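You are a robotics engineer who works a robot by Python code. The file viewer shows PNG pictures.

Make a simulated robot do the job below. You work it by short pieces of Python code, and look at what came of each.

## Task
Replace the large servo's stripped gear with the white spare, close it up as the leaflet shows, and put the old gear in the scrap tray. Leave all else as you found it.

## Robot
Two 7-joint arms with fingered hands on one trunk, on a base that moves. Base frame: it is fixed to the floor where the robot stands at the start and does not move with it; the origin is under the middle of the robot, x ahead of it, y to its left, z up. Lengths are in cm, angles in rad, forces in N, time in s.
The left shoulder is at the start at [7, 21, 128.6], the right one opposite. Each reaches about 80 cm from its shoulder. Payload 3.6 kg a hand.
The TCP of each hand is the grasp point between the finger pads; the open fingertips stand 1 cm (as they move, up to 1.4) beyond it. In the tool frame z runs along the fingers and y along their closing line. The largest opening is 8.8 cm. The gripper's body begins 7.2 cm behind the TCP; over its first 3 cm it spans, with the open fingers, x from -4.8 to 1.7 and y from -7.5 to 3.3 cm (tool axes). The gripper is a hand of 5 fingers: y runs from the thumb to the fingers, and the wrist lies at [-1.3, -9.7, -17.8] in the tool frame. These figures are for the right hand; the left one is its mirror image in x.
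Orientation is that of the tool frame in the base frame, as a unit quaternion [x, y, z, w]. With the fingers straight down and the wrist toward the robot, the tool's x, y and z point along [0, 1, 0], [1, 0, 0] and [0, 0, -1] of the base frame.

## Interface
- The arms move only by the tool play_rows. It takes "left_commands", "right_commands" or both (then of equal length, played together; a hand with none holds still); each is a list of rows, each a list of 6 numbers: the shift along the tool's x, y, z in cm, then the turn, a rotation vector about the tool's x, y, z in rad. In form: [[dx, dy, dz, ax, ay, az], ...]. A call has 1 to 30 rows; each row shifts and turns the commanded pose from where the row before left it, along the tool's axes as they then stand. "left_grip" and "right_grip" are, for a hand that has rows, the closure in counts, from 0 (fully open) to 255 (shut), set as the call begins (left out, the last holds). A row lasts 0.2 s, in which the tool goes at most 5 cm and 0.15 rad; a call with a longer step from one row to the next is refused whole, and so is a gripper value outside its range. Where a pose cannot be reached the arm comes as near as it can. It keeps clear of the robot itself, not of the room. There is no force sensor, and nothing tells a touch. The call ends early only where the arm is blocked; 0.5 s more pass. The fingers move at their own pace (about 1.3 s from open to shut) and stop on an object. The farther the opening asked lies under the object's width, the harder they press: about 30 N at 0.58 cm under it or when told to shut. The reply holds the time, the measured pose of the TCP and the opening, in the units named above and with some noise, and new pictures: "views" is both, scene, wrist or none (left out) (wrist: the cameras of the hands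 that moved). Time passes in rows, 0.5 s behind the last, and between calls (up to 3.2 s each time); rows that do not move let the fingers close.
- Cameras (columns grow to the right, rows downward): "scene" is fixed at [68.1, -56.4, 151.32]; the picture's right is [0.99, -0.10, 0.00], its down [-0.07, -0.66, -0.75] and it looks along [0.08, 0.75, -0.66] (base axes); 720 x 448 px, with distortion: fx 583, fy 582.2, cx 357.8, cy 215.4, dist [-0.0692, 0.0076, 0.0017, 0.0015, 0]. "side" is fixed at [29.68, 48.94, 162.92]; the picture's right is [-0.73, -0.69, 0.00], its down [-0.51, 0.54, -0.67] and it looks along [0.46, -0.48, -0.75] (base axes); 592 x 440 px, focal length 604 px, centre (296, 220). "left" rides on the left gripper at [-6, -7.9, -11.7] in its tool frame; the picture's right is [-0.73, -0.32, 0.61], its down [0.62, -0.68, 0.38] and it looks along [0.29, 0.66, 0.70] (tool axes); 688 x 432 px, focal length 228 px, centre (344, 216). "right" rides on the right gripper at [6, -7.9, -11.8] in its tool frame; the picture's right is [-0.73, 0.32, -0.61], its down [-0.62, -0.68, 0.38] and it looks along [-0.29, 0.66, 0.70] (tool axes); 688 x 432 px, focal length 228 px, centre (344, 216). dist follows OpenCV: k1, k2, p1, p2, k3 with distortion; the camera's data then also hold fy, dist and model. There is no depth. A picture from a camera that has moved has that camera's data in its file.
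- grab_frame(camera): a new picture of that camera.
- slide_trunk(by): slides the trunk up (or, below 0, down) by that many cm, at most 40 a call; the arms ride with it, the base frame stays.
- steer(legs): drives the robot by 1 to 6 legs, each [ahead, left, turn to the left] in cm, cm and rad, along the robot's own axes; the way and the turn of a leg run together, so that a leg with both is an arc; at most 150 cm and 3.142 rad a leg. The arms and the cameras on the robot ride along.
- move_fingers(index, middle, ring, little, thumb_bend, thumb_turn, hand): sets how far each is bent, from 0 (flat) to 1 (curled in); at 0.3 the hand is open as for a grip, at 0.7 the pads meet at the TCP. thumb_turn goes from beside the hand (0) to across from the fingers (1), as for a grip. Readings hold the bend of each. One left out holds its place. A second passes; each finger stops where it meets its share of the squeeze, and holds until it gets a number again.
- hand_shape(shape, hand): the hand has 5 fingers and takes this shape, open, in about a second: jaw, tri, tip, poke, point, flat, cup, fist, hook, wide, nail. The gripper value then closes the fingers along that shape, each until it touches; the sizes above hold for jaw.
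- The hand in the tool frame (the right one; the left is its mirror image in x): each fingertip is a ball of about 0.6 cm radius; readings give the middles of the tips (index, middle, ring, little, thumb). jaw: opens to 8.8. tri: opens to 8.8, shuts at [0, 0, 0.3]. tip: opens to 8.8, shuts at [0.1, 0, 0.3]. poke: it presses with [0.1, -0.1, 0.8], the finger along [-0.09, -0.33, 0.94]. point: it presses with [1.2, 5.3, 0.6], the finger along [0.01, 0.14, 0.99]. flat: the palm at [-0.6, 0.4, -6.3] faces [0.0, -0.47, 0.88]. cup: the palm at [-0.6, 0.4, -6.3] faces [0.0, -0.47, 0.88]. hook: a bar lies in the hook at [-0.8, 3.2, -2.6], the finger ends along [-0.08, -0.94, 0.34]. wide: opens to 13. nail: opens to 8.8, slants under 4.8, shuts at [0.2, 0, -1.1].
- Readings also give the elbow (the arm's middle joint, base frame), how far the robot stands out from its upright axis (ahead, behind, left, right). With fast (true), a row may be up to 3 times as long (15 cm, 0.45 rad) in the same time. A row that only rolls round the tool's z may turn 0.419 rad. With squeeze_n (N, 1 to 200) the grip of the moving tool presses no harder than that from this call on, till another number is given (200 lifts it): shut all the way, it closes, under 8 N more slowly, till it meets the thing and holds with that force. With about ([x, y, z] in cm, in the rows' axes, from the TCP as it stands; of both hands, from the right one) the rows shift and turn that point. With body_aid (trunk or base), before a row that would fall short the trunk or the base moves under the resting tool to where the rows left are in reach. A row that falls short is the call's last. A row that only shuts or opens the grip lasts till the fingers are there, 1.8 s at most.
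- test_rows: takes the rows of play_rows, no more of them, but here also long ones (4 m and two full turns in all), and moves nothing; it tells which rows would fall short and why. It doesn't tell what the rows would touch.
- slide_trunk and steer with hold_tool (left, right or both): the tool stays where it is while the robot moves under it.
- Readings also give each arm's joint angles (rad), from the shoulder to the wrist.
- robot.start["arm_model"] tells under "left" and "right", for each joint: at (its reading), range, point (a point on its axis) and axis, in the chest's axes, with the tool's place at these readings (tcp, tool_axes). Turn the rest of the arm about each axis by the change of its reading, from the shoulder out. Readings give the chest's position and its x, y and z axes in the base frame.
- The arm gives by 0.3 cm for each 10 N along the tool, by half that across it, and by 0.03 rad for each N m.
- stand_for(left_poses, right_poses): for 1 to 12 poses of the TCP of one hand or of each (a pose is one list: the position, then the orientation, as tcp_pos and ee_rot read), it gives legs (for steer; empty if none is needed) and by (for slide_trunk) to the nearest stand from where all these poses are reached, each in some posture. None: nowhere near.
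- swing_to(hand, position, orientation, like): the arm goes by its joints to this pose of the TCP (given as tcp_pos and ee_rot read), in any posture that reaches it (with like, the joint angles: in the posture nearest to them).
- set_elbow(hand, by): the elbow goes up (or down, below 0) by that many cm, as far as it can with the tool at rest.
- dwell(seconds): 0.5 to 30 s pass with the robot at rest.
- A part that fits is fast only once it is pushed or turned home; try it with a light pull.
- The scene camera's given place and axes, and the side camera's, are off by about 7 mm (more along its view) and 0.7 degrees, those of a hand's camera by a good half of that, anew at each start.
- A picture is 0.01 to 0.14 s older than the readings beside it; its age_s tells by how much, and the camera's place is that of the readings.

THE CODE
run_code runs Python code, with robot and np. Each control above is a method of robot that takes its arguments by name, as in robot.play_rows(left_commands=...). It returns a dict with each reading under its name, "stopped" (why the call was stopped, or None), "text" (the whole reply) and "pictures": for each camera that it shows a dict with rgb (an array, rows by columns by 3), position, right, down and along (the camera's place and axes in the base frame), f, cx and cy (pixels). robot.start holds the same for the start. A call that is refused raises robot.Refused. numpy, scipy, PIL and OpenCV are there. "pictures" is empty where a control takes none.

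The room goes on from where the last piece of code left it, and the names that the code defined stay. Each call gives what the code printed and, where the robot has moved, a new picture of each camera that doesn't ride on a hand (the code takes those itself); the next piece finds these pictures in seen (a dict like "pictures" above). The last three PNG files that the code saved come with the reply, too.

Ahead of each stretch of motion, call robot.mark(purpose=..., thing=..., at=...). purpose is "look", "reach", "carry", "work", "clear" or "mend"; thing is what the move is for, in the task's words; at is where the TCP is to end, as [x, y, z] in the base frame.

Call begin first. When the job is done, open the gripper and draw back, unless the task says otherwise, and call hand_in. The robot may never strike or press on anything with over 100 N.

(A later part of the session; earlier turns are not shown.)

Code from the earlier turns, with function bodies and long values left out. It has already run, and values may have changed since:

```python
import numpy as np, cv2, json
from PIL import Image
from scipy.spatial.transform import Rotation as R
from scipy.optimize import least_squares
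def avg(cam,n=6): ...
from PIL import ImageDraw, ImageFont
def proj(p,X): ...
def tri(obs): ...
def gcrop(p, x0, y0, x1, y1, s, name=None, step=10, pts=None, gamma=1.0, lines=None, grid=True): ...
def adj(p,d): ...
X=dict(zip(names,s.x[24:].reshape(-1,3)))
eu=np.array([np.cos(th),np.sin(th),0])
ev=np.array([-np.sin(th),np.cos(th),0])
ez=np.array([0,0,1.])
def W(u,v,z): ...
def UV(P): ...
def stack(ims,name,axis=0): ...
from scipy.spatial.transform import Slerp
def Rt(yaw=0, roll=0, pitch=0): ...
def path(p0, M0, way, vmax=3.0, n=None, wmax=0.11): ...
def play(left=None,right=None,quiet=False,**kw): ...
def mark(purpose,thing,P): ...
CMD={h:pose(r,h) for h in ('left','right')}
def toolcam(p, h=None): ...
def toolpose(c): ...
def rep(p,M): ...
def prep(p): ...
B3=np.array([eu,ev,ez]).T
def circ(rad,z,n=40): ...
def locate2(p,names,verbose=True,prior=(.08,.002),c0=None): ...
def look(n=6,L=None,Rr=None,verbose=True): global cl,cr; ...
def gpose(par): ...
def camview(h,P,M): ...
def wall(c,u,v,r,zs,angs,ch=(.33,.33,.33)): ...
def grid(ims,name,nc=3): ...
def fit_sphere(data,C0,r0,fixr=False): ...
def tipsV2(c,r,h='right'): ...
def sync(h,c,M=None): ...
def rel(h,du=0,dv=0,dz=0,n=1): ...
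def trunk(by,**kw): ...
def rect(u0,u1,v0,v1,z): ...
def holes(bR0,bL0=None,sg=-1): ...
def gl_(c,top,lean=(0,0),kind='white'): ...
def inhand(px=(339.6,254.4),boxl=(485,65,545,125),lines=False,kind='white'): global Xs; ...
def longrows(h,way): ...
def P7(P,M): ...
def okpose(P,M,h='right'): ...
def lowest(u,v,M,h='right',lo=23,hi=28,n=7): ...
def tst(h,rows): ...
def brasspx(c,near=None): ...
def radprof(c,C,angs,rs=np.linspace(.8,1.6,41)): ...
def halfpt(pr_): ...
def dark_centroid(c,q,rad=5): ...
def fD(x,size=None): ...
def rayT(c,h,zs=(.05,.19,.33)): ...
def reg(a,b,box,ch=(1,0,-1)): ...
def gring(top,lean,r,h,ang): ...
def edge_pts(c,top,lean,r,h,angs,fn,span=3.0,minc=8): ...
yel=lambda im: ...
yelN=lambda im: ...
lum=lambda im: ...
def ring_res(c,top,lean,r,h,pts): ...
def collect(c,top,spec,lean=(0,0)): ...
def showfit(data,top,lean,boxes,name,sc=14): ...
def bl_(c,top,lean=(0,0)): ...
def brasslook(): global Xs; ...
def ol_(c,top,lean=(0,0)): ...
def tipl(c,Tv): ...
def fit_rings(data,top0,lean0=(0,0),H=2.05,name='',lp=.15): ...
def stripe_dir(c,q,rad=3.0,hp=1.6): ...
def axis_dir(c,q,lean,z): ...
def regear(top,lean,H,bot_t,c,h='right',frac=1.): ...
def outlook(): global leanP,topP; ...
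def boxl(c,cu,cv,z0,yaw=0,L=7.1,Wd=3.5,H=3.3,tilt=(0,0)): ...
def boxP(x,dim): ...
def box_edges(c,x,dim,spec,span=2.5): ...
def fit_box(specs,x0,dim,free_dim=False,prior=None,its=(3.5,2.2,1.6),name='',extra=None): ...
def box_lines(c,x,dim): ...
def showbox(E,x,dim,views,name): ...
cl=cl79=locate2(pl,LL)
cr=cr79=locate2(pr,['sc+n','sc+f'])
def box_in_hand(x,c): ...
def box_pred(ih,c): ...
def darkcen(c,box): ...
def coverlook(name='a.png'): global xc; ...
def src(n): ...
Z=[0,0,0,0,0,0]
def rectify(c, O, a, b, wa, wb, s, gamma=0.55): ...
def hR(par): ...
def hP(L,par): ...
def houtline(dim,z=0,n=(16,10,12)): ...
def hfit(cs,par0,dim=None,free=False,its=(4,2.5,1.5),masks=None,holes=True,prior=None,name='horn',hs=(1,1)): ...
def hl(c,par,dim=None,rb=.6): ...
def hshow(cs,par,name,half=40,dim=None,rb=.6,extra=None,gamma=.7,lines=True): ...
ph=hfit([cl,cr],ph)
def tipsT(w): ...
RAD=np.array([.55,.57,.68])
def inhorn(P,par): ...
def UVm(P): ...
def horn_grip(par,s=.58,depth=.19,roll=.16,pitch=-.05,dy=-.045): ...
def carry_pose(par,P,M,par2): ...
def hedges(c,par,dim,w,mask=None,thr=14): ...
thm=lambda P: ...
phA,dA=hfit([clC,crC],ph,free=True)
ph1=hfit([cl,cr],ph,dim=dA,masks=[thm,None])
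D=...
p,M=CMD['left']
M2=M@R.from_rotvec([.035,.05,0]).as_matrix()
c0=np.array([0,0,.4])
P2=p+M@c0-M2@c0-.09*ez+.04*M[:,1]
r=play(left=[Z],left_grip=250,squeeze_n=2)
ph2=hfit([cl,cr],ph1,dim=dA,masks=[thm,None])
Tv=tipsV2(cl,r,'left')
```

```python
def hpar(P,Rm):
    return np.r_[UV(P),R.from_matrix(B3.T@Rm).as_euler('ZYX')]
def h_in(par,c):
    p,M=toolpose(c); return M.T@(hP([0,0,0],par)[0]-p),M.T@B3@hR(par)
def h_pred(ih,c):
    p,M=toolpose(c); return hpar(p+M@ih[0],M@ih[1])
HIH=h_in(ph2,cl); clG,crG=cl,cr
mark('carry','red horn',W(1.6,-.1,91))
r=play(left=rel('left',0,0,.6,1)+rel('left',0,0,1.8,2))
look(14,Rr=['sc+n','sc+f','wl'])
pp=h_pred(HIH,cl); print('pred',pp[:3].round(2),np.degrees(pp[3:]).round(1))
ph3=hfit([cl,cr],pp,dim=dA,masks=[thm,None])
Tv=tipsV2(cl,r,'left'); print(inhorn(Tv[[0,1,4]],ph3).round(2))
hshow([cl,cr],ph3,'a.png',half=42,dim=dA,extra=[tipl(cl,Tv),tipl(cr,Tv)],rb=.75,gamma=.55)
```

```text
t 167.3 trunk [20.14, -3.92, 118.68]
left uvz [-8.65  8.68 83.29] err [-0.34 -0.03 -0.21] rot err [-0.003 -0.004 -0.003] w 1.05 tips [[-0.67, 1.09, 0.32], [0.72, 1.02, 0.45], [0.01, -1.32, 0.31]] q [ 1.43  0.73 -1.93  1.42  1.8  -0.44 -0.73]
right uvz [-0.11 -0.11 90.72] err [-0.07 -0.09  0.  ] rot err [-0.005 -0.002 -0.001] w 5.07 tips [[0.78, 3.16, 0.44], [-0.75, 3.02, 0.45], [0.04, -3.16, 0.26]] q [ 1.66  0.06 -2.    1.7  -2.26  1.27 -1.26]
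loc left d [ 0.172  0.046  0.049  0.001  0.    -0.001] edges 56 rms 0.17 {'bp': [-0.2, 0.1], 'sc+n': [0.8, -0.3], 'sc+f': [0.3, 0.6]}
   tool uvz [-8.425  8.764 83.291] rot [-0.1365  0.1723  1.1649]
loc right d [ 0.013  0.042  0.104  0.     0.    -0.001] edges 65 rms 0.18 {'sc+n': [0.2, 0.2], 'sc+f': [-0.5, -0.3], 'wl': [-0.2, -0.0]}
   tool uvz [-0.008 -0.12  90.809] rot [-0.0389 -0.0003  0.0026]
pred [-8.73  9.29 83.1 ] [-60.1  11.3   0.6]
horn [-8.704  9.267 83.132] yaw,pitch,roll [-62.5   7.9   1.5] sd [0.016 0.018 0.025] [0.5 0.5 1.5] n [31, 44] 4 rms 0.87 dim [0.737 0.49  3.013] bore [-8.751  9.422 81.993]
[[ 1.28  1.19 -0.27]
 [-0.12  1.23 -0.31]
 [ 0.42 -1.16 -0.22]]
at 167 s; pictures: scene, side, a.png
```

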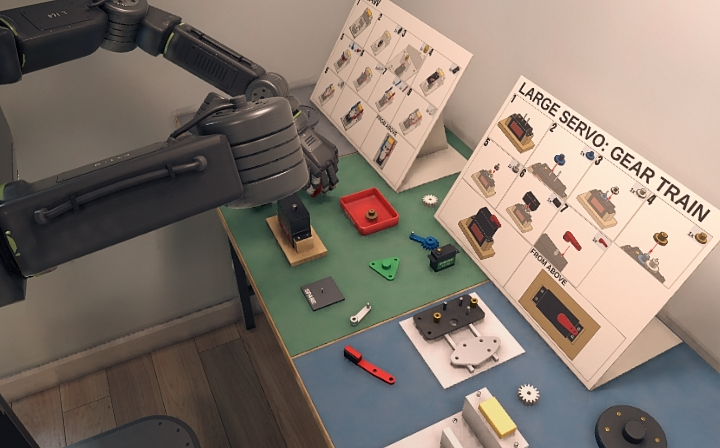

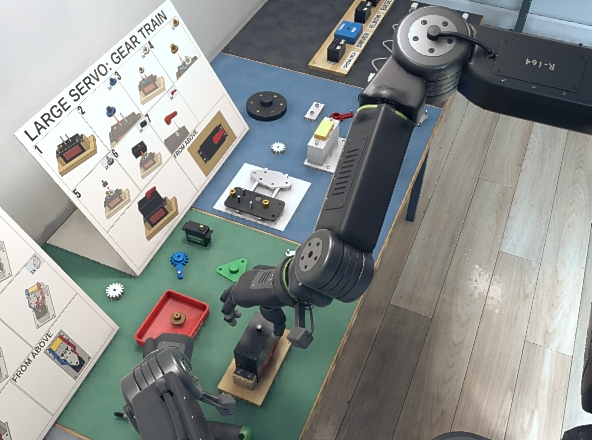

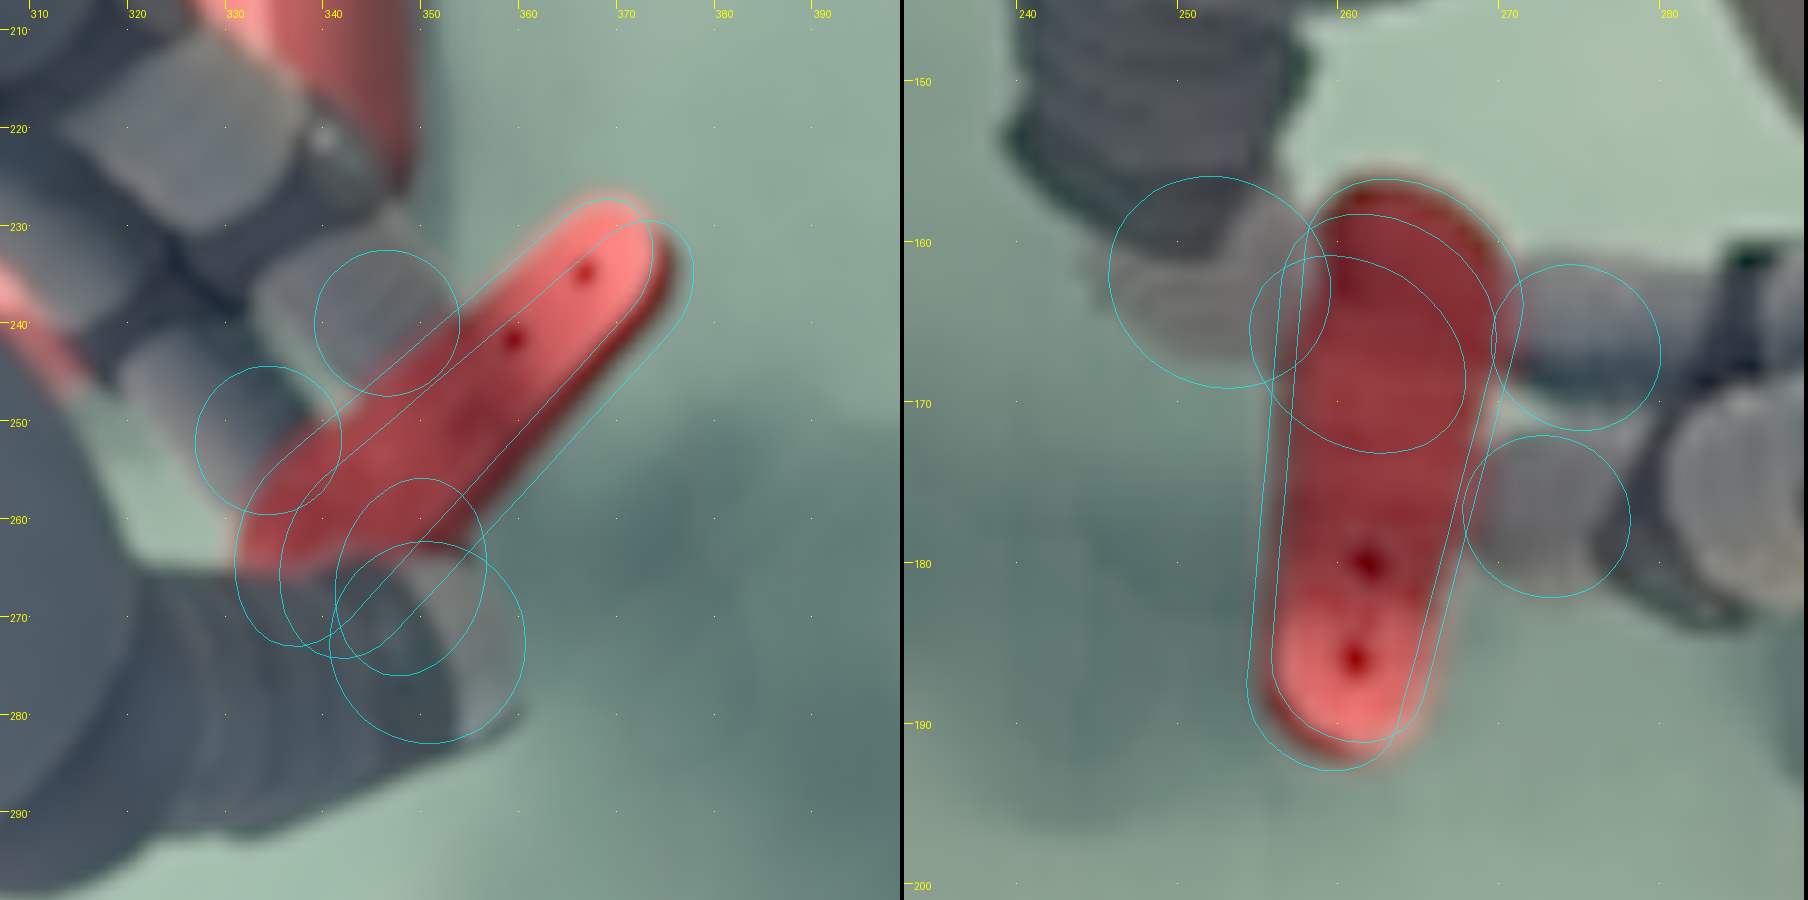

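```python
clL,crL=cl,cr
ph3=hfit([cl,cr],pp,dim=dA,masks=[thm,None],prior=(np.r_[pp[:3],np.radians([-61,11.8,0])],np.array([.1,.1,.1,.02,.005,.01])))
HIH=h_in(ph3,cl)
p,M=toolpose(cl)
PHH=np.array([1.09,0,90.45,0,0,0])
PP_,MP_=carry_pose(ph3,p,M,PHH); print('left target',rep(PP_,MP_),UV(camview('left',PP_,MP_)['position']).round(1))
def obs_pose(cam_uvz,yaw,roll,pitch):
    M=Rt(yaw,roll,pitch); t=toolcam(dict(cam='right',f=228.5),'right'); return W(*cam_uvz)-M@t['position'],M
for cam_uvz,yaw,roll,pitch in [((13.5,0,92),.96,0,-.5),((13,0,91.5),.9,0,-.6),((13,1.5,91.5),1.1,0,-.6),((13,-2,91.5),.8,0,-.6),((13,0,91),.96,-.1,-.6)]:
    P_,M_=obs_pose(cam_uvz,yaw,roll,pitch); cv=camview('right',P_,M_)
    print(cam_uvz,yaw,roll,pitch,'TCP',UV(P_).round(1),'wrist',UV(P_+M_@[-1.3,-9.7,-17.8]).round(1),'shaft px',proj(cv,W(1.1,0,88.8))[0].round(),'board',proj(cv,np.array([W(7,3.3,81),W(7,-3.3,81),W(-7,-3.3,81)])).round().tolist(),okpose(P_,M_))
```

```text
horn [-8.715  9.259 83.164] yaw,pitch,roll [-61.9   9.1   0.1] sd [0.016 0.017 0.023] [0.5 0.5 0.6] n [31, 45] 4 rms 1.39 dim [0.737 0.49  3.013] bore [-8.797  9.42  82.029]
left target uvz [ 1.636  0.023 90.665] rot [-0.0313  0.0476  0.0853] [  8.   -9.5 102.2]
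(13.5, 0, 92) 0.96 0 -0.5 TCP [ 6.2 12.6 85.2] wrist [20.9  3.9 96.2] shaft px [135.  31.] board [[144.0, 302.0], [-273.0, 307.0], [15.0, 71.0]] False
(13, 0, 91.5) 0.9 0 -0.6 TCP [ 6.  13.4 86.1] wrist [21.   3.2 95.3] shaft px [90. 23.] board [[105.0, 335.0], [-627.0, 417.0], [-71.0, 68.0]] False
(13, 1.5, 91.5) 1.1 0 -0.6 TCP [ 3.5 13.2 86.1] wrist [20.2  6.2 95.3] shaft px [127.  48.] board [[90.0, 350.0], [-576.0, 353.0], [25.0, 101.0]] False
(13, -2, 91.5) 0.8 0 -0.6 TCP [ 7.4 12.  86.1] wrist [21.2  0.4 95.3] shaft px [123.  45.] board [[151.0, 319.0], [-315.0, 391.0], [-73.0, 70.0]] True
(13, 0, 91) 0.96 -0.1 -0.6 TCP [ 5.5 13.4 86.2] wrist [20.5  3.3 95.5] shaft px [132.   7.] board [[97.0, 315.0], [-656.0, 303.0], [-30.0, 37.0]] False
at 167 s; pictures: scene, side
```

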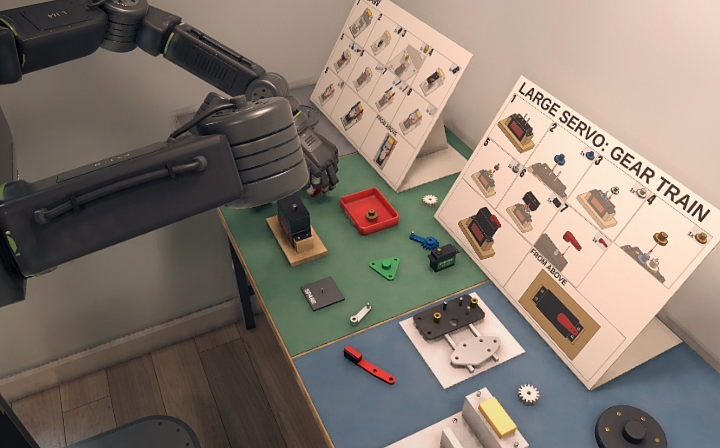

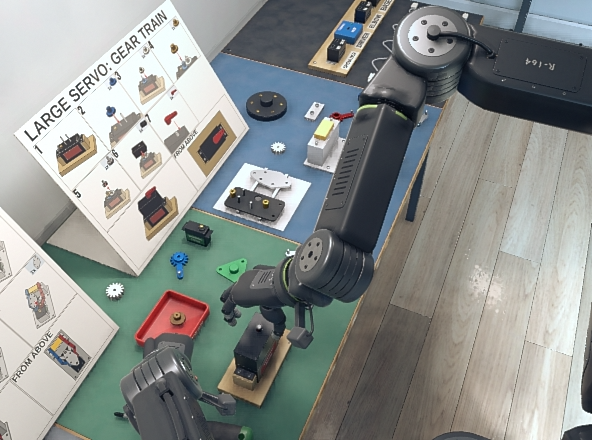

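```python
sync('right',cr); sync('left',cl)
def both_rows(P_,M_,n=20):
    pR,MR=CMD['right']; pL,ML=CMD['left']
    Ms=Slerp([0,1],R.from_matrix([MR,M_]))
    wr=[(W(5.5,3.5,91.3),Ms(.45).as_matrix()),(P_,M_)]
    Ml=Slerp([0,1],R.from_matrix([ML,MP_]))
    wl=[(W(-7.8,8.2,88.5),Ml(.12).as_matrix()),(W(-3,4,92),Ml(.55).as_matrix()),(PP_+1.1*ez-.8*eu+.7*ev,Ml(.93).as_matrix()),(PP_,MP_)]
    rr=path(pR,MR,wr,n=n-7)+[Z]*7; rl=[Z]*2+path(pL,ML,wl,n=n-2)
    return rl,rr
for cam_uvz,yaw,roll,pitch in [((13,-2,91.5),.8,0,-.6),((13,-2,91.5),.8,.12,-.6),((13,-2,91.3),.8,0,-.7),((12.5,-3,91.3),.75,0,-.7),((12.5,-3,91.3),.7,.1,-.7),((12,-1.5,91.3),.85,.1,-.65),((11.5,-3,91.2),.7,.1,-.65)]:
    P_,M_=obs_pose(cam_uvz,yaw,roll,pitch); cv=camview('right',P_,M_)
    rl,rr=both_rows(P_,M_)
    t=robot.test_rows(left_commands=rl,right_commands=rr)['text']
    print(cam_uvz,yaw,roll,pitch,'TCP',UV(P_).round(1),'px',proj(cv,np.array([W(1.1,0,88.3),W(1.1,0,90.5),W(4.6,0,90.5),W(1.1,-1.8,90.3)])).round().tolist(),'\n   ',[l[:260] for l in t.split('\n') if 'fingertips' not in l][:2])
```

```text
(13, -2, 91.5) 0.8 0 -0.6 TCP [ 7.4 12.  86.1] px [[116.0, 57.0], [149.0, 1.0], [170.0, 34.0], [62.0, -62.0]] 
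    ['every row is in reach']
(13, -2, 91.5) 0.8 0.12 -0.6 TCP [ 6.9 11.5 85.4] px [[118.0, 86.0], [141.0, 27.0], [165.0, 56.0], [55.0, -21.0]] 
    ['every row is in reach']
(13, -2, 91.3) 0.8 0 -0.7 TCP [ 7.  12.3 87.3] px [[97.0, 73.0], [134.0, 20.0], [156.0, 50.0], [45.0, -42.0]] 
    ['right hand would fall short: row 7, 8, 9, 10, 11, 12, 13 (row 7: joint 5 at its end (1 is at the shoulder); short by 1.3 cm and 0.105 rad; another posture of the arm reaches the last pose; with body_aid the robot looks for a place from which the rows are in re']
(12.5, -3, 91.3) 0.75 0 -0.7 TCP [ 7.3 11.6 87.3] px [[114.0, 87.0], [151.0, 35.0], [184.0, 74.0], [70.0, -21.0]] 
    ['right hand would fall short: row 7, 8, 9, 10, 11, 12, 13 (row 7: joint 5 at its end (1 is at the shoulder); short by 1.2 cm and 0.087 rad; another posture of the arm reaches the last pose; with body_aid the robot looks for a place from which the rows are in re']
(12.5, -3, 91.3) 0.7 0.1 -0.7 TCP [ 7.7 11.6 86.7] px [[91.0, 96.0], [121.0, 37.0], [162.0, 75.0], [26.0, -16.0]] 
    ['right hand would fall short: row 7, 8, 9, 10, 11, 12, 13 (row 7: joint 5 at its end (1 is at the shoulder); short by 1.1 cm and 0.087 rad; another posture of the arm reaches the last pose; with body_aid the robot looks for a place from which the rows are in re']
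(12, -1.5, 91.3) 0.85 0.1 -0.65 TCP [ 5.2 12.  86. ] px [[114.0, 98.0], [143.0, 37.0], [164.0, 65.0], [50.0, -17.0]] 
    ['every row is in reach']
(11.5, -3, 91.2) 0.7 0.1 -0.65 TCP [ 6.7 11.4 85.9] px [[112.0, 95.0], [142.0, 32.0], [188.0, 76.0], [45.0, -23.0]] 
    ['right hand would fall short: row 7, 8, 9, 10, 11, 12, 13 (row 7: joint 5 at its end (1 is at the shoulder); short by 0.6 cm and 0.052 rad; another posture of the arm reaches the last pose; with body_aid the robot looks for a place from which the rows are in re']
at 167 s; pictures: scene, side
```

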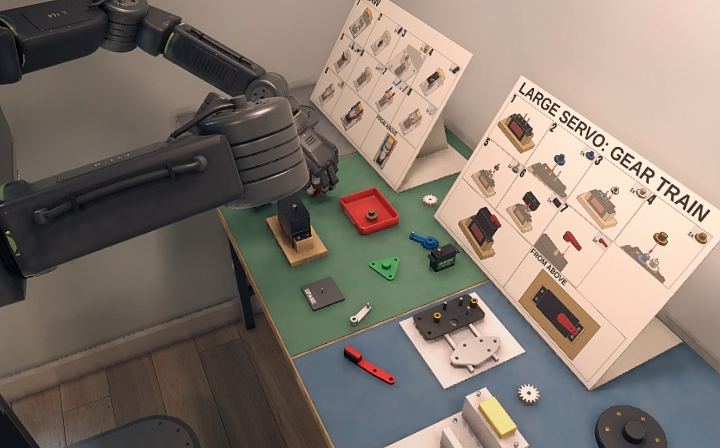

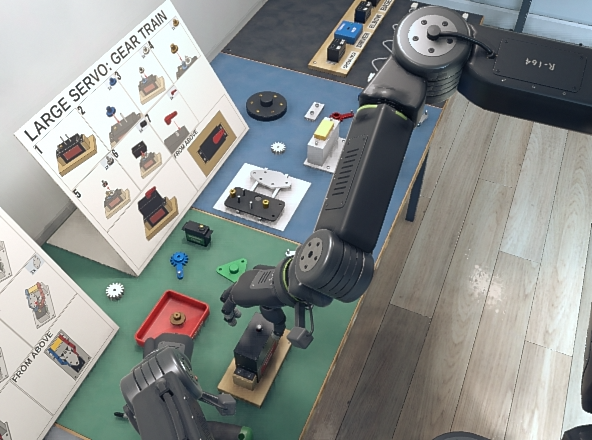

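```python
P_,M_=obs_pose((12.8,-1.5,91.7),.86,.12,-.62)
rl,rr=both_rows(P_,M_)
t=robot.test_rows(left_commands=rl,right_commands=rr)['text']; print(UV(P_).round(1),t.split('\n')[0][:300])
# check the horn's lowest point against the servo on the way
p,M=CMD['left']; low=[]
for row in rl:
    p=p+M@np.array(row[:3]); M=M@R.from_rotvec(row[3:]).as_matrix(); low.append(UV(p).round(1).tolist())
print(low)
p,M=CMD['right']; low=[]
for row in rr[:13]:
    p=p+M@np.array(row[:3]); M=M@R.from_rotvec(row[3:]).as_matrix(); low.append(UV(p+M@[0,-3.1,.4]).round(1).tolist())
print('thumb',low)
if t.startswith('every'):
    mark('carry','red horn',PP_)
    r=play(left=rl,right=rr)
    pl=avg('left',14); pr=avg('right',14)
    cl=locate2(pl,['sc+n','sc+f','wl']); cr=prep(pr)
    stack([gcrop(cl,0,0,688,432,1.4,step=50),gcrop(cr,0,0,688,432,1.4,step=50)],'b.png',1)
    pp=h_pred(HIH,cl); print('pred',pp[:3].round(2),np.degrees(pp[3:]).round(1))
    stack([gcrop(cl,312,218,382,298,11,gamma=.45,step=5,lines=hl(cl,pp,dA,.75)),gcrop(cr,70,0,210,130,7,gamma=.55,step=10)],'a.png',1)
```

```text
[ 5.8 11.7 85.8] every row is in reach
[[-8.4, 8.8, 83.3], [-8.4, 8.8, 83.3], [-8.4, 8.7, 84.6], [-8.2, 8.6, 86.1], [-8.0, 8.4, 87.5], [-7.8, 8.2, 88.6], [-7.3, 7.8, 89.4], [-6.7, 7.2, 90.2], [-5.8, 6.5, 90.9], [-4.9, 5.6, 91.5], [-3.9, 4.8, 91.9], [-3.1, 4.0, 92.0], [-2.3, 3.4, 92.0], [-1.6, 2.8, 92.0], [-1.0, 2.3, 91.9], [-0.4, 1.7, 91.9], [0.2, 1.3, 91.8], [0.7, 0.8, 91.8], [1.2, 0.4, 91.4], [1.6, 0.0, 90.7]]
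thumb [[0.9, -2.9, 90.4], [2.1, -2.6, 90.4], [3.3, -2.0, 90.4], [4.6, -1.3, 90.3], [5.6, -0.4, 90.2], [6.4, 0.8, 90.1], [7.0, 2.1, 89.7], [7.4, 3.6, 88.9], [7.7, 5.0, 87.9], [7.8, 6.5, 86.7], [7.8, 7.8, 85.6], [7.6, 9.0, 84.6], [7.4, 10.0, 83.7]]
t 172.5 trunk [20.19, -4.02, 118.84]
left uvz [ 1.53 -0.15 90.8 ] err [-0.1  -0.17  0.13] rot err [0.002 0.005 0.005] w 1.05 tips [[-0.67, 1.09, 0.32], [0.72, 1.02, 0.45], [0.01, -1.32, 0.31]] q [ 1.56  0.55 -1.9   2.    0.7  -1.27  1.59]
right uvz [ 6.02 11.81 85.8 ] err [ 0.19  0.09 -0.05] rot err [-0.003 -0.    -0.003] w 5.11 tips [[0.78, 3.16, 0.44], [-0.75, 3.02, 0.45], [0.04, -3.16, 0.26]] q [ 1.07  0.48 -1.55  1.28 -2.8  -0.04 -2.18]
loc left d [ 0.078  0.105  0.049  0.002 -0.    -0.002] edges 66 rms 0.51 {'wl': [-1.8, 0.1]}
   tool uvz [ 1.633  0.087 90.769] rot [-0.0293  0.0503  0.0915]
pred [ 1.09  0.07 90.56] [-0.4  0.2 -0.1]
at 173 s; pictures: scene, side, b.png, a.png
```

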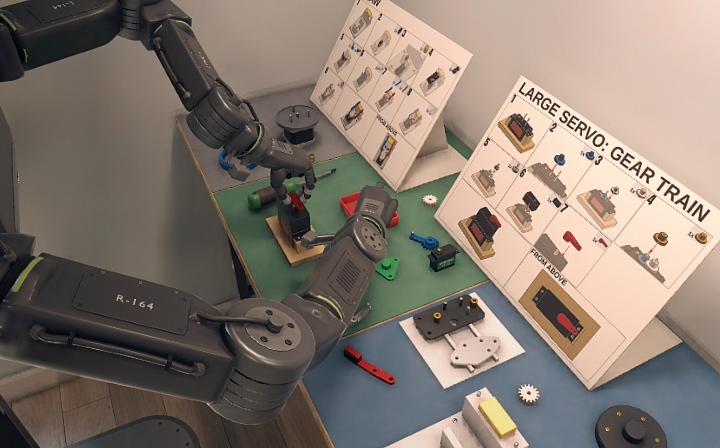

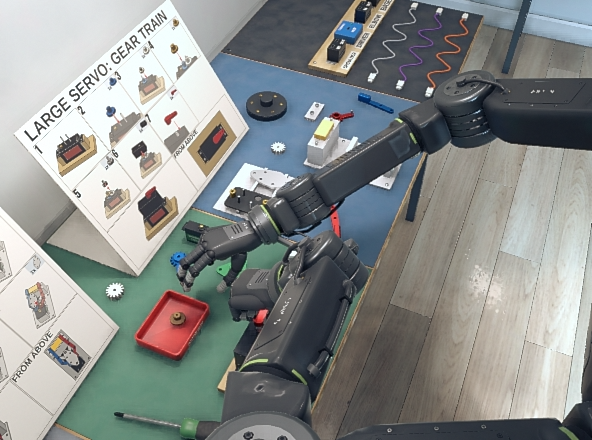

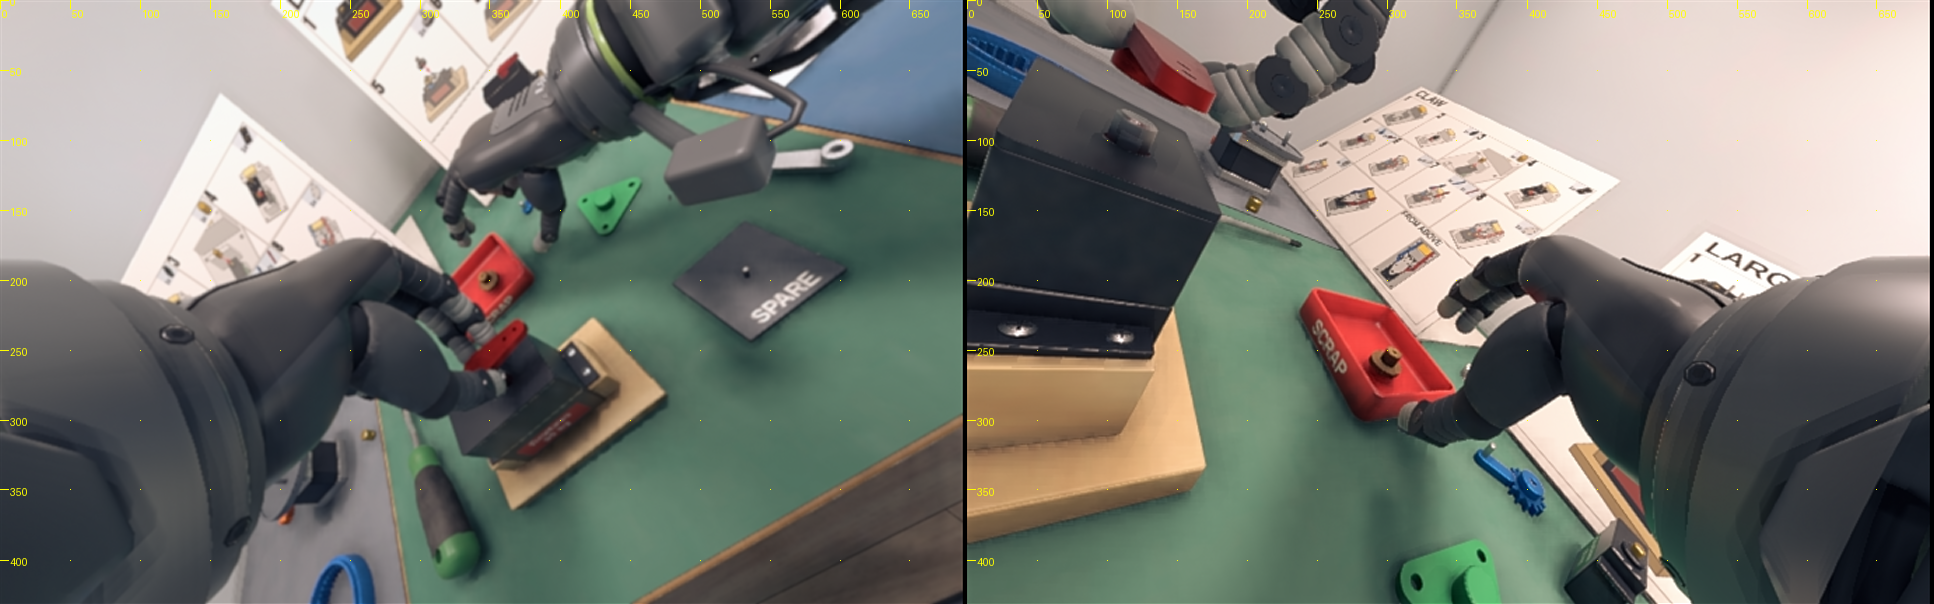

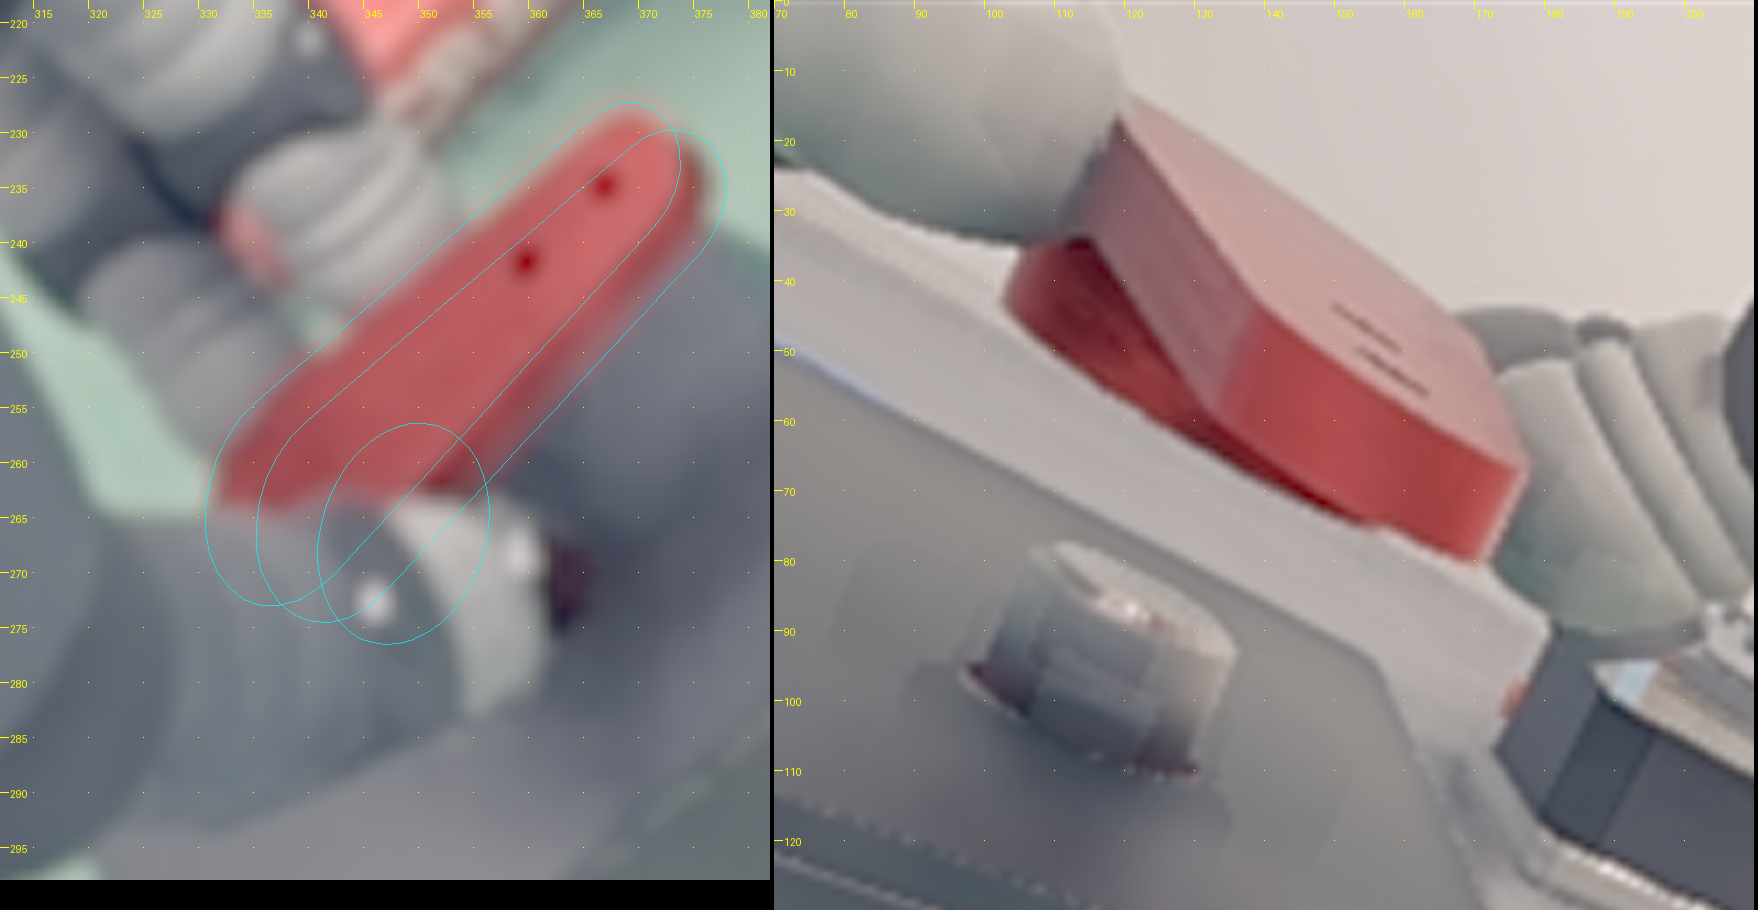

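```python
print({k:UV(v).round(2).tolist() for k,v in X.items()})
def vcam(c,target,f=2600,w=950,h=800):
    a=target-c['position']; a/=np.linalg.norm(a); rgt=np.cross(a,ez); rgt/=np.linalg.norm(rgt); dn=np.cross(a,rgt)
    return dict(position=c['position'],right=rgt,down=dn,along=a,f=f,cx=w/2,cy=h/2,w=w,h=h)
def vproj(v,P):
    d=np.atleast_2d(P)-v['position']; z=d@v['along']; return np.c_[v['cx']+v['f']*(d@v['right'])/z,v['cy']+v['f']*(d@v['down'])/z]
def vray(v,q):
    d=v['along']+(q[0]-v['cx'])/v['f']*v['right']+(q[1]-v['cy'])/v['f']*v['down']; return d/np.linalg.norm(d)
def vimg(c,v,lines=None,gamma=.6,grid=50):
    Xg,Yg=np.meshgrid(np.arange(v['w']),np.arange(v['h']))
    Dd=v['along']+((Xg-v['cx'])/v['f'])[...,None]*v['right']+((Yg-v['cy'])/v['f'])[...,None]*v['down']
    q=proj(c,v['position']+10*Dd.reshape(-1,3)).reshape(Xg.shape+(2,)).astype(np.float32)
    o=cv2.remap(c['rgbf'].astype(np.float32),q[...,0],q[...,1],cv2.INTER_CUBIC)
    I=Image.fromarray((np.clip(o/255,0,1)**gamma*255).astype(np.uint8)); D=ImageDraw.Draw(I,'RGBA')
    if grid:
        for x in range(0,v['w'],grid):
            D.text((x+2,2),str(x),fill=(255,255,0,255))
            for y in range(0,v['h'],grid): D.point([(x,y),(x+1,y),(x,y+1),(x+1,y+1)],fill=(255,255,0,255))
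        for y in range(grid,v['h'],grid): D.text((2,y-4),str(y),fill=(255,255,0,255))
    for L in (lines or []): D.line([tuple(a) for a in vproj(v,L)],fill=(0,255,255,190),width=1)
    return I
def hW(par,dim=None,rb=.75):
    dim=dA if dim is None else dim
    A=houtline(dim)[0]; B=houtline(dim,-.5)[0]
    return [hP(np.r_[A,A[:1]],par),hP(np.r_[B,B[:1]],par),hP(circ(rb,-1.15),par)]
def shaftW(u=1.09,v=0,top=88.62,z0=87.92):
    return [hP(circ(.38,0),[u,v,top,0,0,0]),hP(circ(.38,0),[u,v,z0,0,0,0])]
def coverW(z=87.92):
    return [np.array([W(a*3.555,b*1.755,z) for a,b in ((1,1),(1,-1),(-1,-1),(-1,1),(1,1))])]+[np.array([W(3.555,b*1.755,z),W(3.555,b*1.755,84.75)]) for b in (1,-1)]
cr=locate2(pr,[])
v=vcam(cr,W(1.09,0,89.2)); v2=vcam(cr,W(3,0,86.5),f=1000)
stack([vimg(cr,v,hW(pp)+shaftW()+coverW()),vimg(cr,v2,hW(pp)+shaftW()+coverW())],'a.png',1)
vimg(cr,vcam(cr,W(1.09,0,89.2),f=4000,w=1400,h=1150)).save('b.png')
```

```text
{'hornO': [4.01, 0.0, 89.18], 'hornI': [3.31, 0.0, 89.17], 'spare': [14.46, -1.0, 82.18], 'cardA': [17.25, 1.75, 80.29], 'cardB': [17.22, -3.75, 80.3], 'cardC': [11.75, -3.73, 80.23], 'cardD': [11.72, 1.74, 80.23], 'bd+f': [-6.51, 3.49, 81.0], 'bd+n': [-6.48, -3.49, 80.95], 'bd-n': [6.5, -3.47, 80.97], 'bd-f': [6.49, 3.47, 81.01], 'cv+f': [-3.54, 1.73, 87.87], 'cv+n': [-3.54, -1.74, 87.99], 'cv-n': [3.59, -1.69, 87.81], 'cv-f': [3.54, 1.78, 87.8], 'sc+f': [-4.2, 0.83, 83.89], 'sc+n': [-4.21, -0.79, 83.92], 'sc-n': [4.24, -0.77, 83.94], 'sc-f': [4.23, 0.8, 83.96], 'g1': [13.1, 13.49, 80.27], 'g2': [12.25, 9.49, 80.31], 'g3': [16.13, 10.76, 80.3], 'wg': [2.08, 27.17, 80.84], 'ss': [17.55, 19.15, 84.15], 'bp': [9.2, 19.09, 81.31], 'wl': [22.28, 1.01, 81.08], 'post': [28.39, 12.15, 82.62]}
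loc right d [-0.114 -0.144 -0.003 -0.001  0.    -0.001] edges 29 rms 0.12 {}
   tool uvz [ 5.668 11.733 85.932] rot [-0.5303  0.3727 -0.7957]
at 173 s; pictures: a.png, b.png
```

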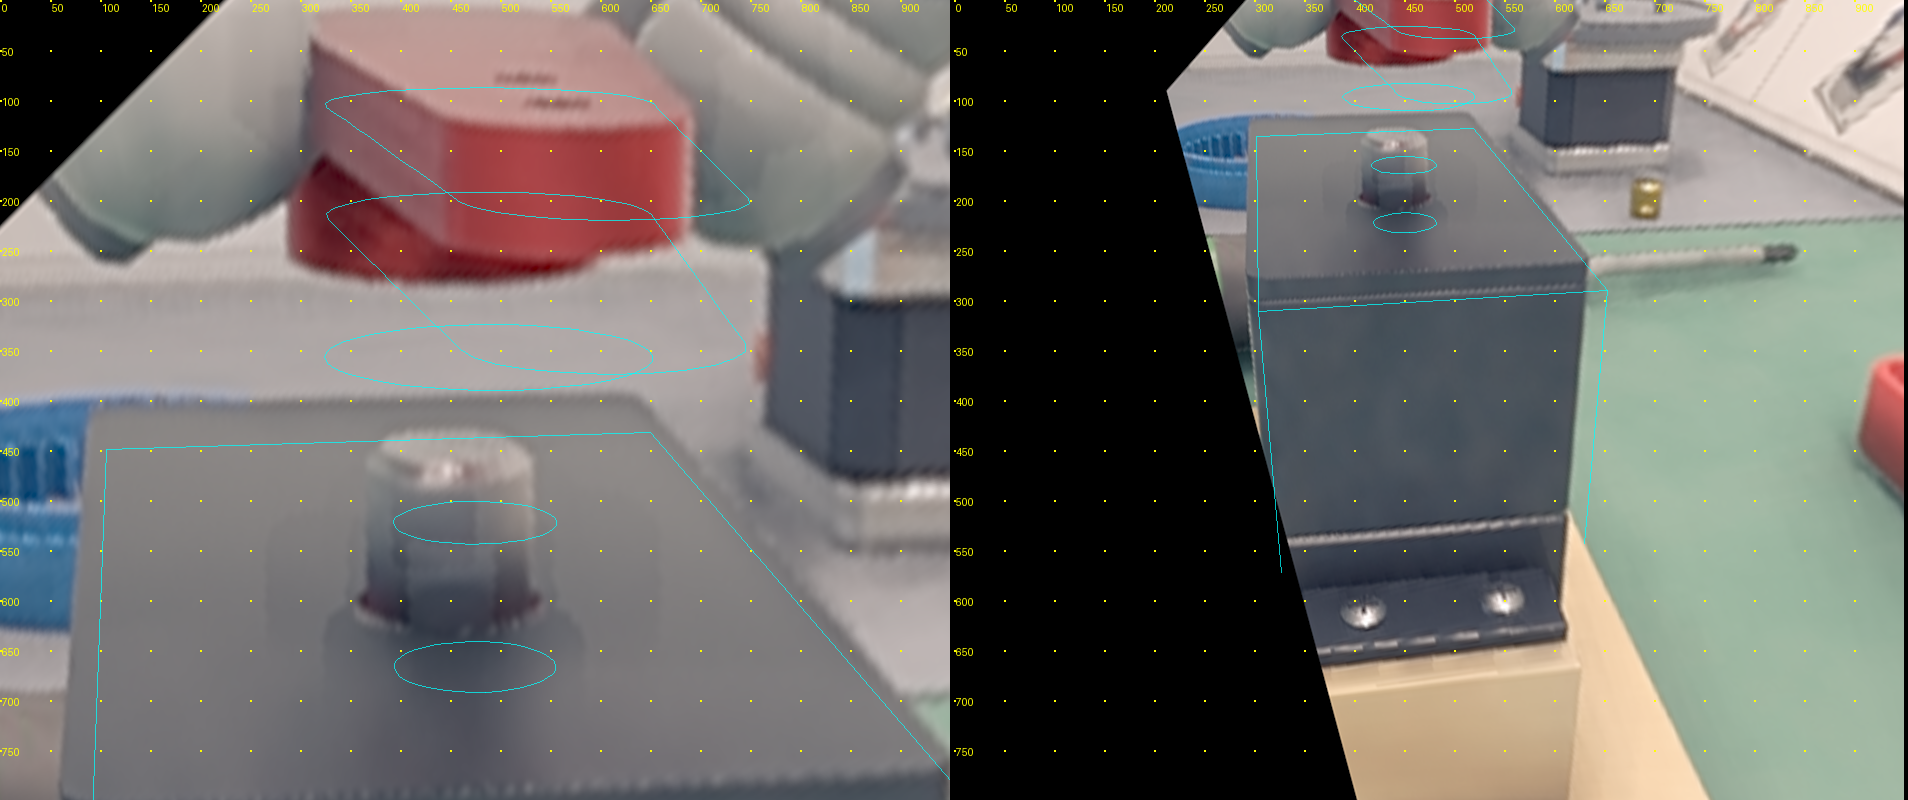

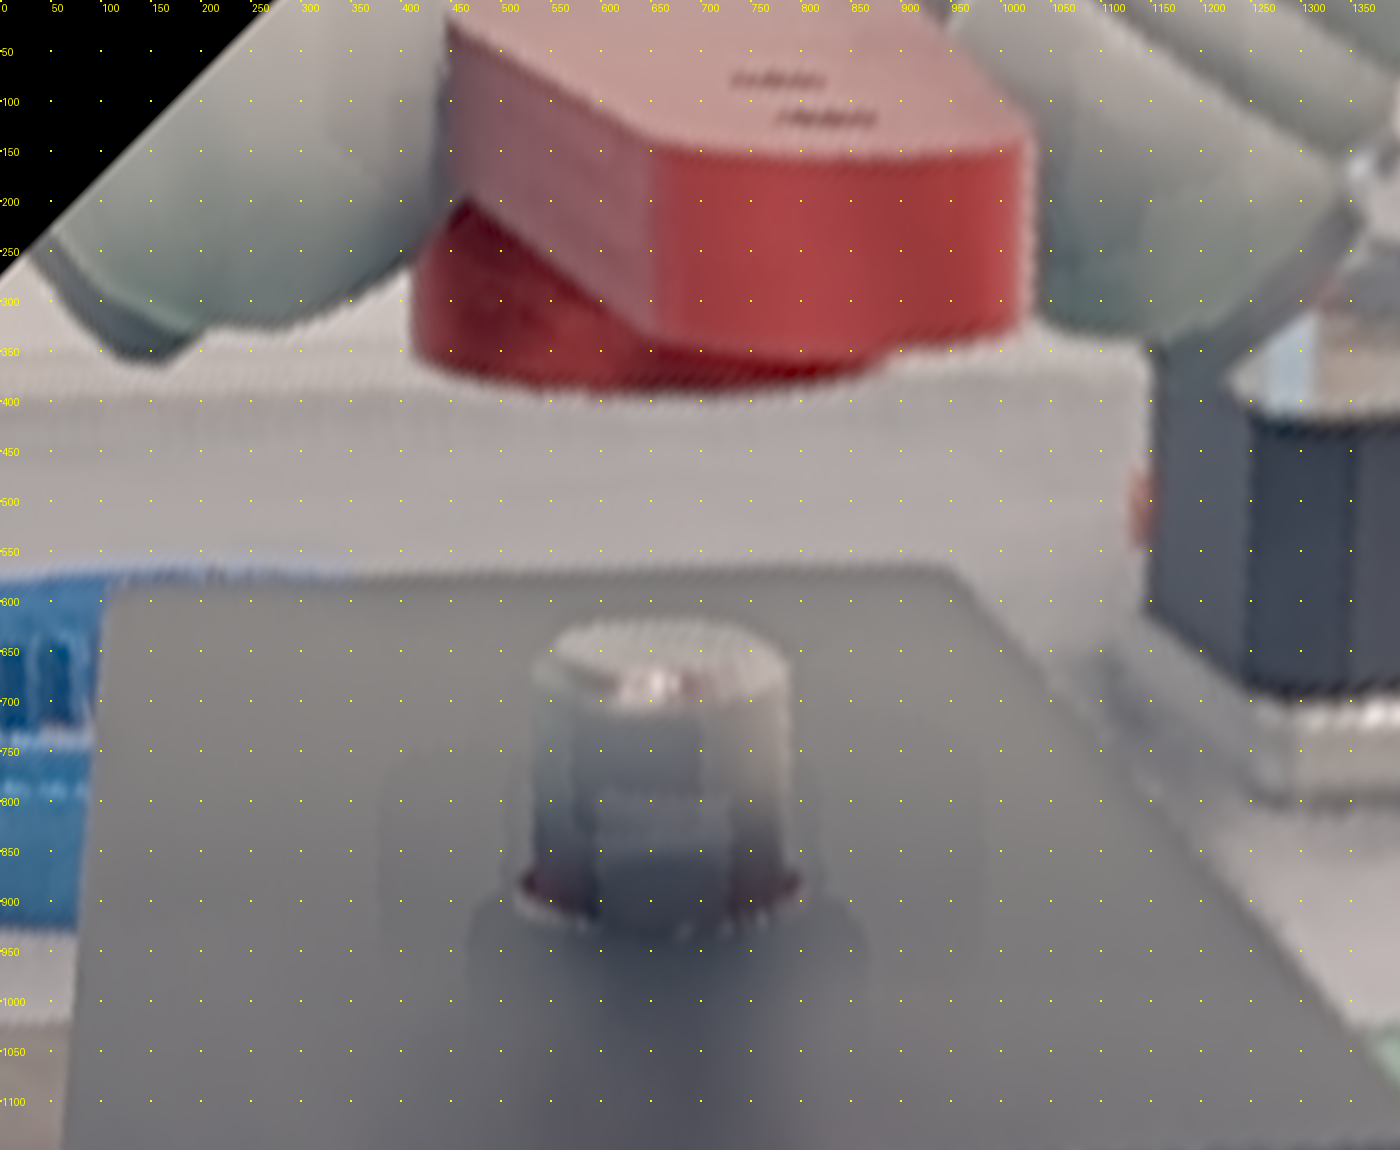

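```python
crV=cr; vb=vcam(crV,W(1.09,0,89.2),f=4000,w=1400,h=1150); v2b=v2
def raw(v,c,pts): return np.array([proj(c,v['position']+10*vray(v,q))[0] for q in pts])
def line_res(c,A,B,pts):
    a,b=proj(c,np.array([A,B])); t=(b-a)/np.linalg.norm(b-a); return (pts-a)@np.array([t[1],-t[0]])
pts_pt=[(W(1.085,0,87.92),raw(vb,crV,[(659,885)])[0],.4),(X['sc-n'],raw(v2b,crV,[(409,610)])[0],1.2),(X['sc-f'],raw(v2b,crV,[(550,597)])[0],1.2)]
pts_ln=[(W(-3.48,-1.7,87.92),W(-3.48,1.7,87.92),raw(vb,crV,[(150,577),(400,573),(700,568),(920,565)]),.5),
 (W(3.555,1.755,84.8),W(3.555,1.755,87.8),raw(v2b,crV,[(631,300),(624,400),(615,500)]),1.),
 (W(-3.5,1.70,87.90),W(3.5,1.70,87.90),raw(vb,crV,[(1000,617),(1150,787),(1300,968)]),1.),
 (W(-3.5,-1.755,87.84),W(3.5,-1.755,87.84),raw(vb,crV,[(101,630),(80,900),(62,1120)]),1.),
 (W(3.555,-1.7,84.70),W(3.555,1.7,84.70),raw(v2b,crV,[(340,541),(475,528),(608,515)]),1.2)]
E=crV['E']; EP=np.array([e[0] for e in E]);EU=np.array([e[1] for e in E]);EN=np.array([e[2] for e in E])
cb=prep(pr)
def f(d):
    c=adj(cb,d); r=[((proj(c,P)[0]-q)/s) for P,q,s in pts_pt]+[line_res(c,A,B,q)/s for A,B,q,s in pts_ln]
    r.append(((proj(c,EP)-EU)*EN).sum(1)/2.5); r.append(d[:3]/.2); r.append(d[3:]/.006); return np.concatenate(r)
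s=least_squares(f,np.zeros(6),x_scale=[.1]*3+[.003]*3,loss='soft_l1'); print(s.x.round(3),s.fun.round(1))
cr=adj(cb,s.x); print(UV(cr['position']).round(2),UV(crV['position']).round(2))
print('shaft top',UV(tri([(cr,raw(vb,crV,[(665,652)])[0]),(dict(cr,position=W(1.09,0,120),right=eu,down=-ev,along=-ez),proj(dict(cr,position=W(1.09,0,120),right=eu,down=-ev,along=-ez),W(1.09,0,88))[0])])[0]).round(3))
v=vcam(cr,W(1.09,0,89.3)); v2=vcam(cr,W(3,0,86.5),f=1000)
stack([vimg(cr,v,hW(pp)+shaftW()+coverW()),vimg(cr,v2,hW(pp)+shaftW()+coverW())],'a.png',1)
```

```text
[-0.336  0.227  0.232 -0.01  -0.002 -0.006] [ 1.7 -0.8 -3.7  9.3 -2.1  7.   0.6  0.2 -0.1 -0.4  4.2  3.7  3.9  0.9  0.6 -0.3 -0.2  0.5  0.9  3.4  3.3  3.2  0.   0.   0.1  0.1  0.1  0.1  0.1  0.1  0.1
  0.1  0.1  0.1  0.1  0.1  0.1  0.1 -0.8 -0.9 -1.  -1.  -1.  -1.  -1.1 -1.2 -1.3 -1.3 -1.4 -1.3 -1.4 -1.7  1.1  1.2 -1.6 -0.3 -0.9]
[12.62 -1.35 91.29] [12.66 -1.49 91.76]
shaft top [ 1.091  0.005 88.621]
at 173 s; pictures: a.png
```

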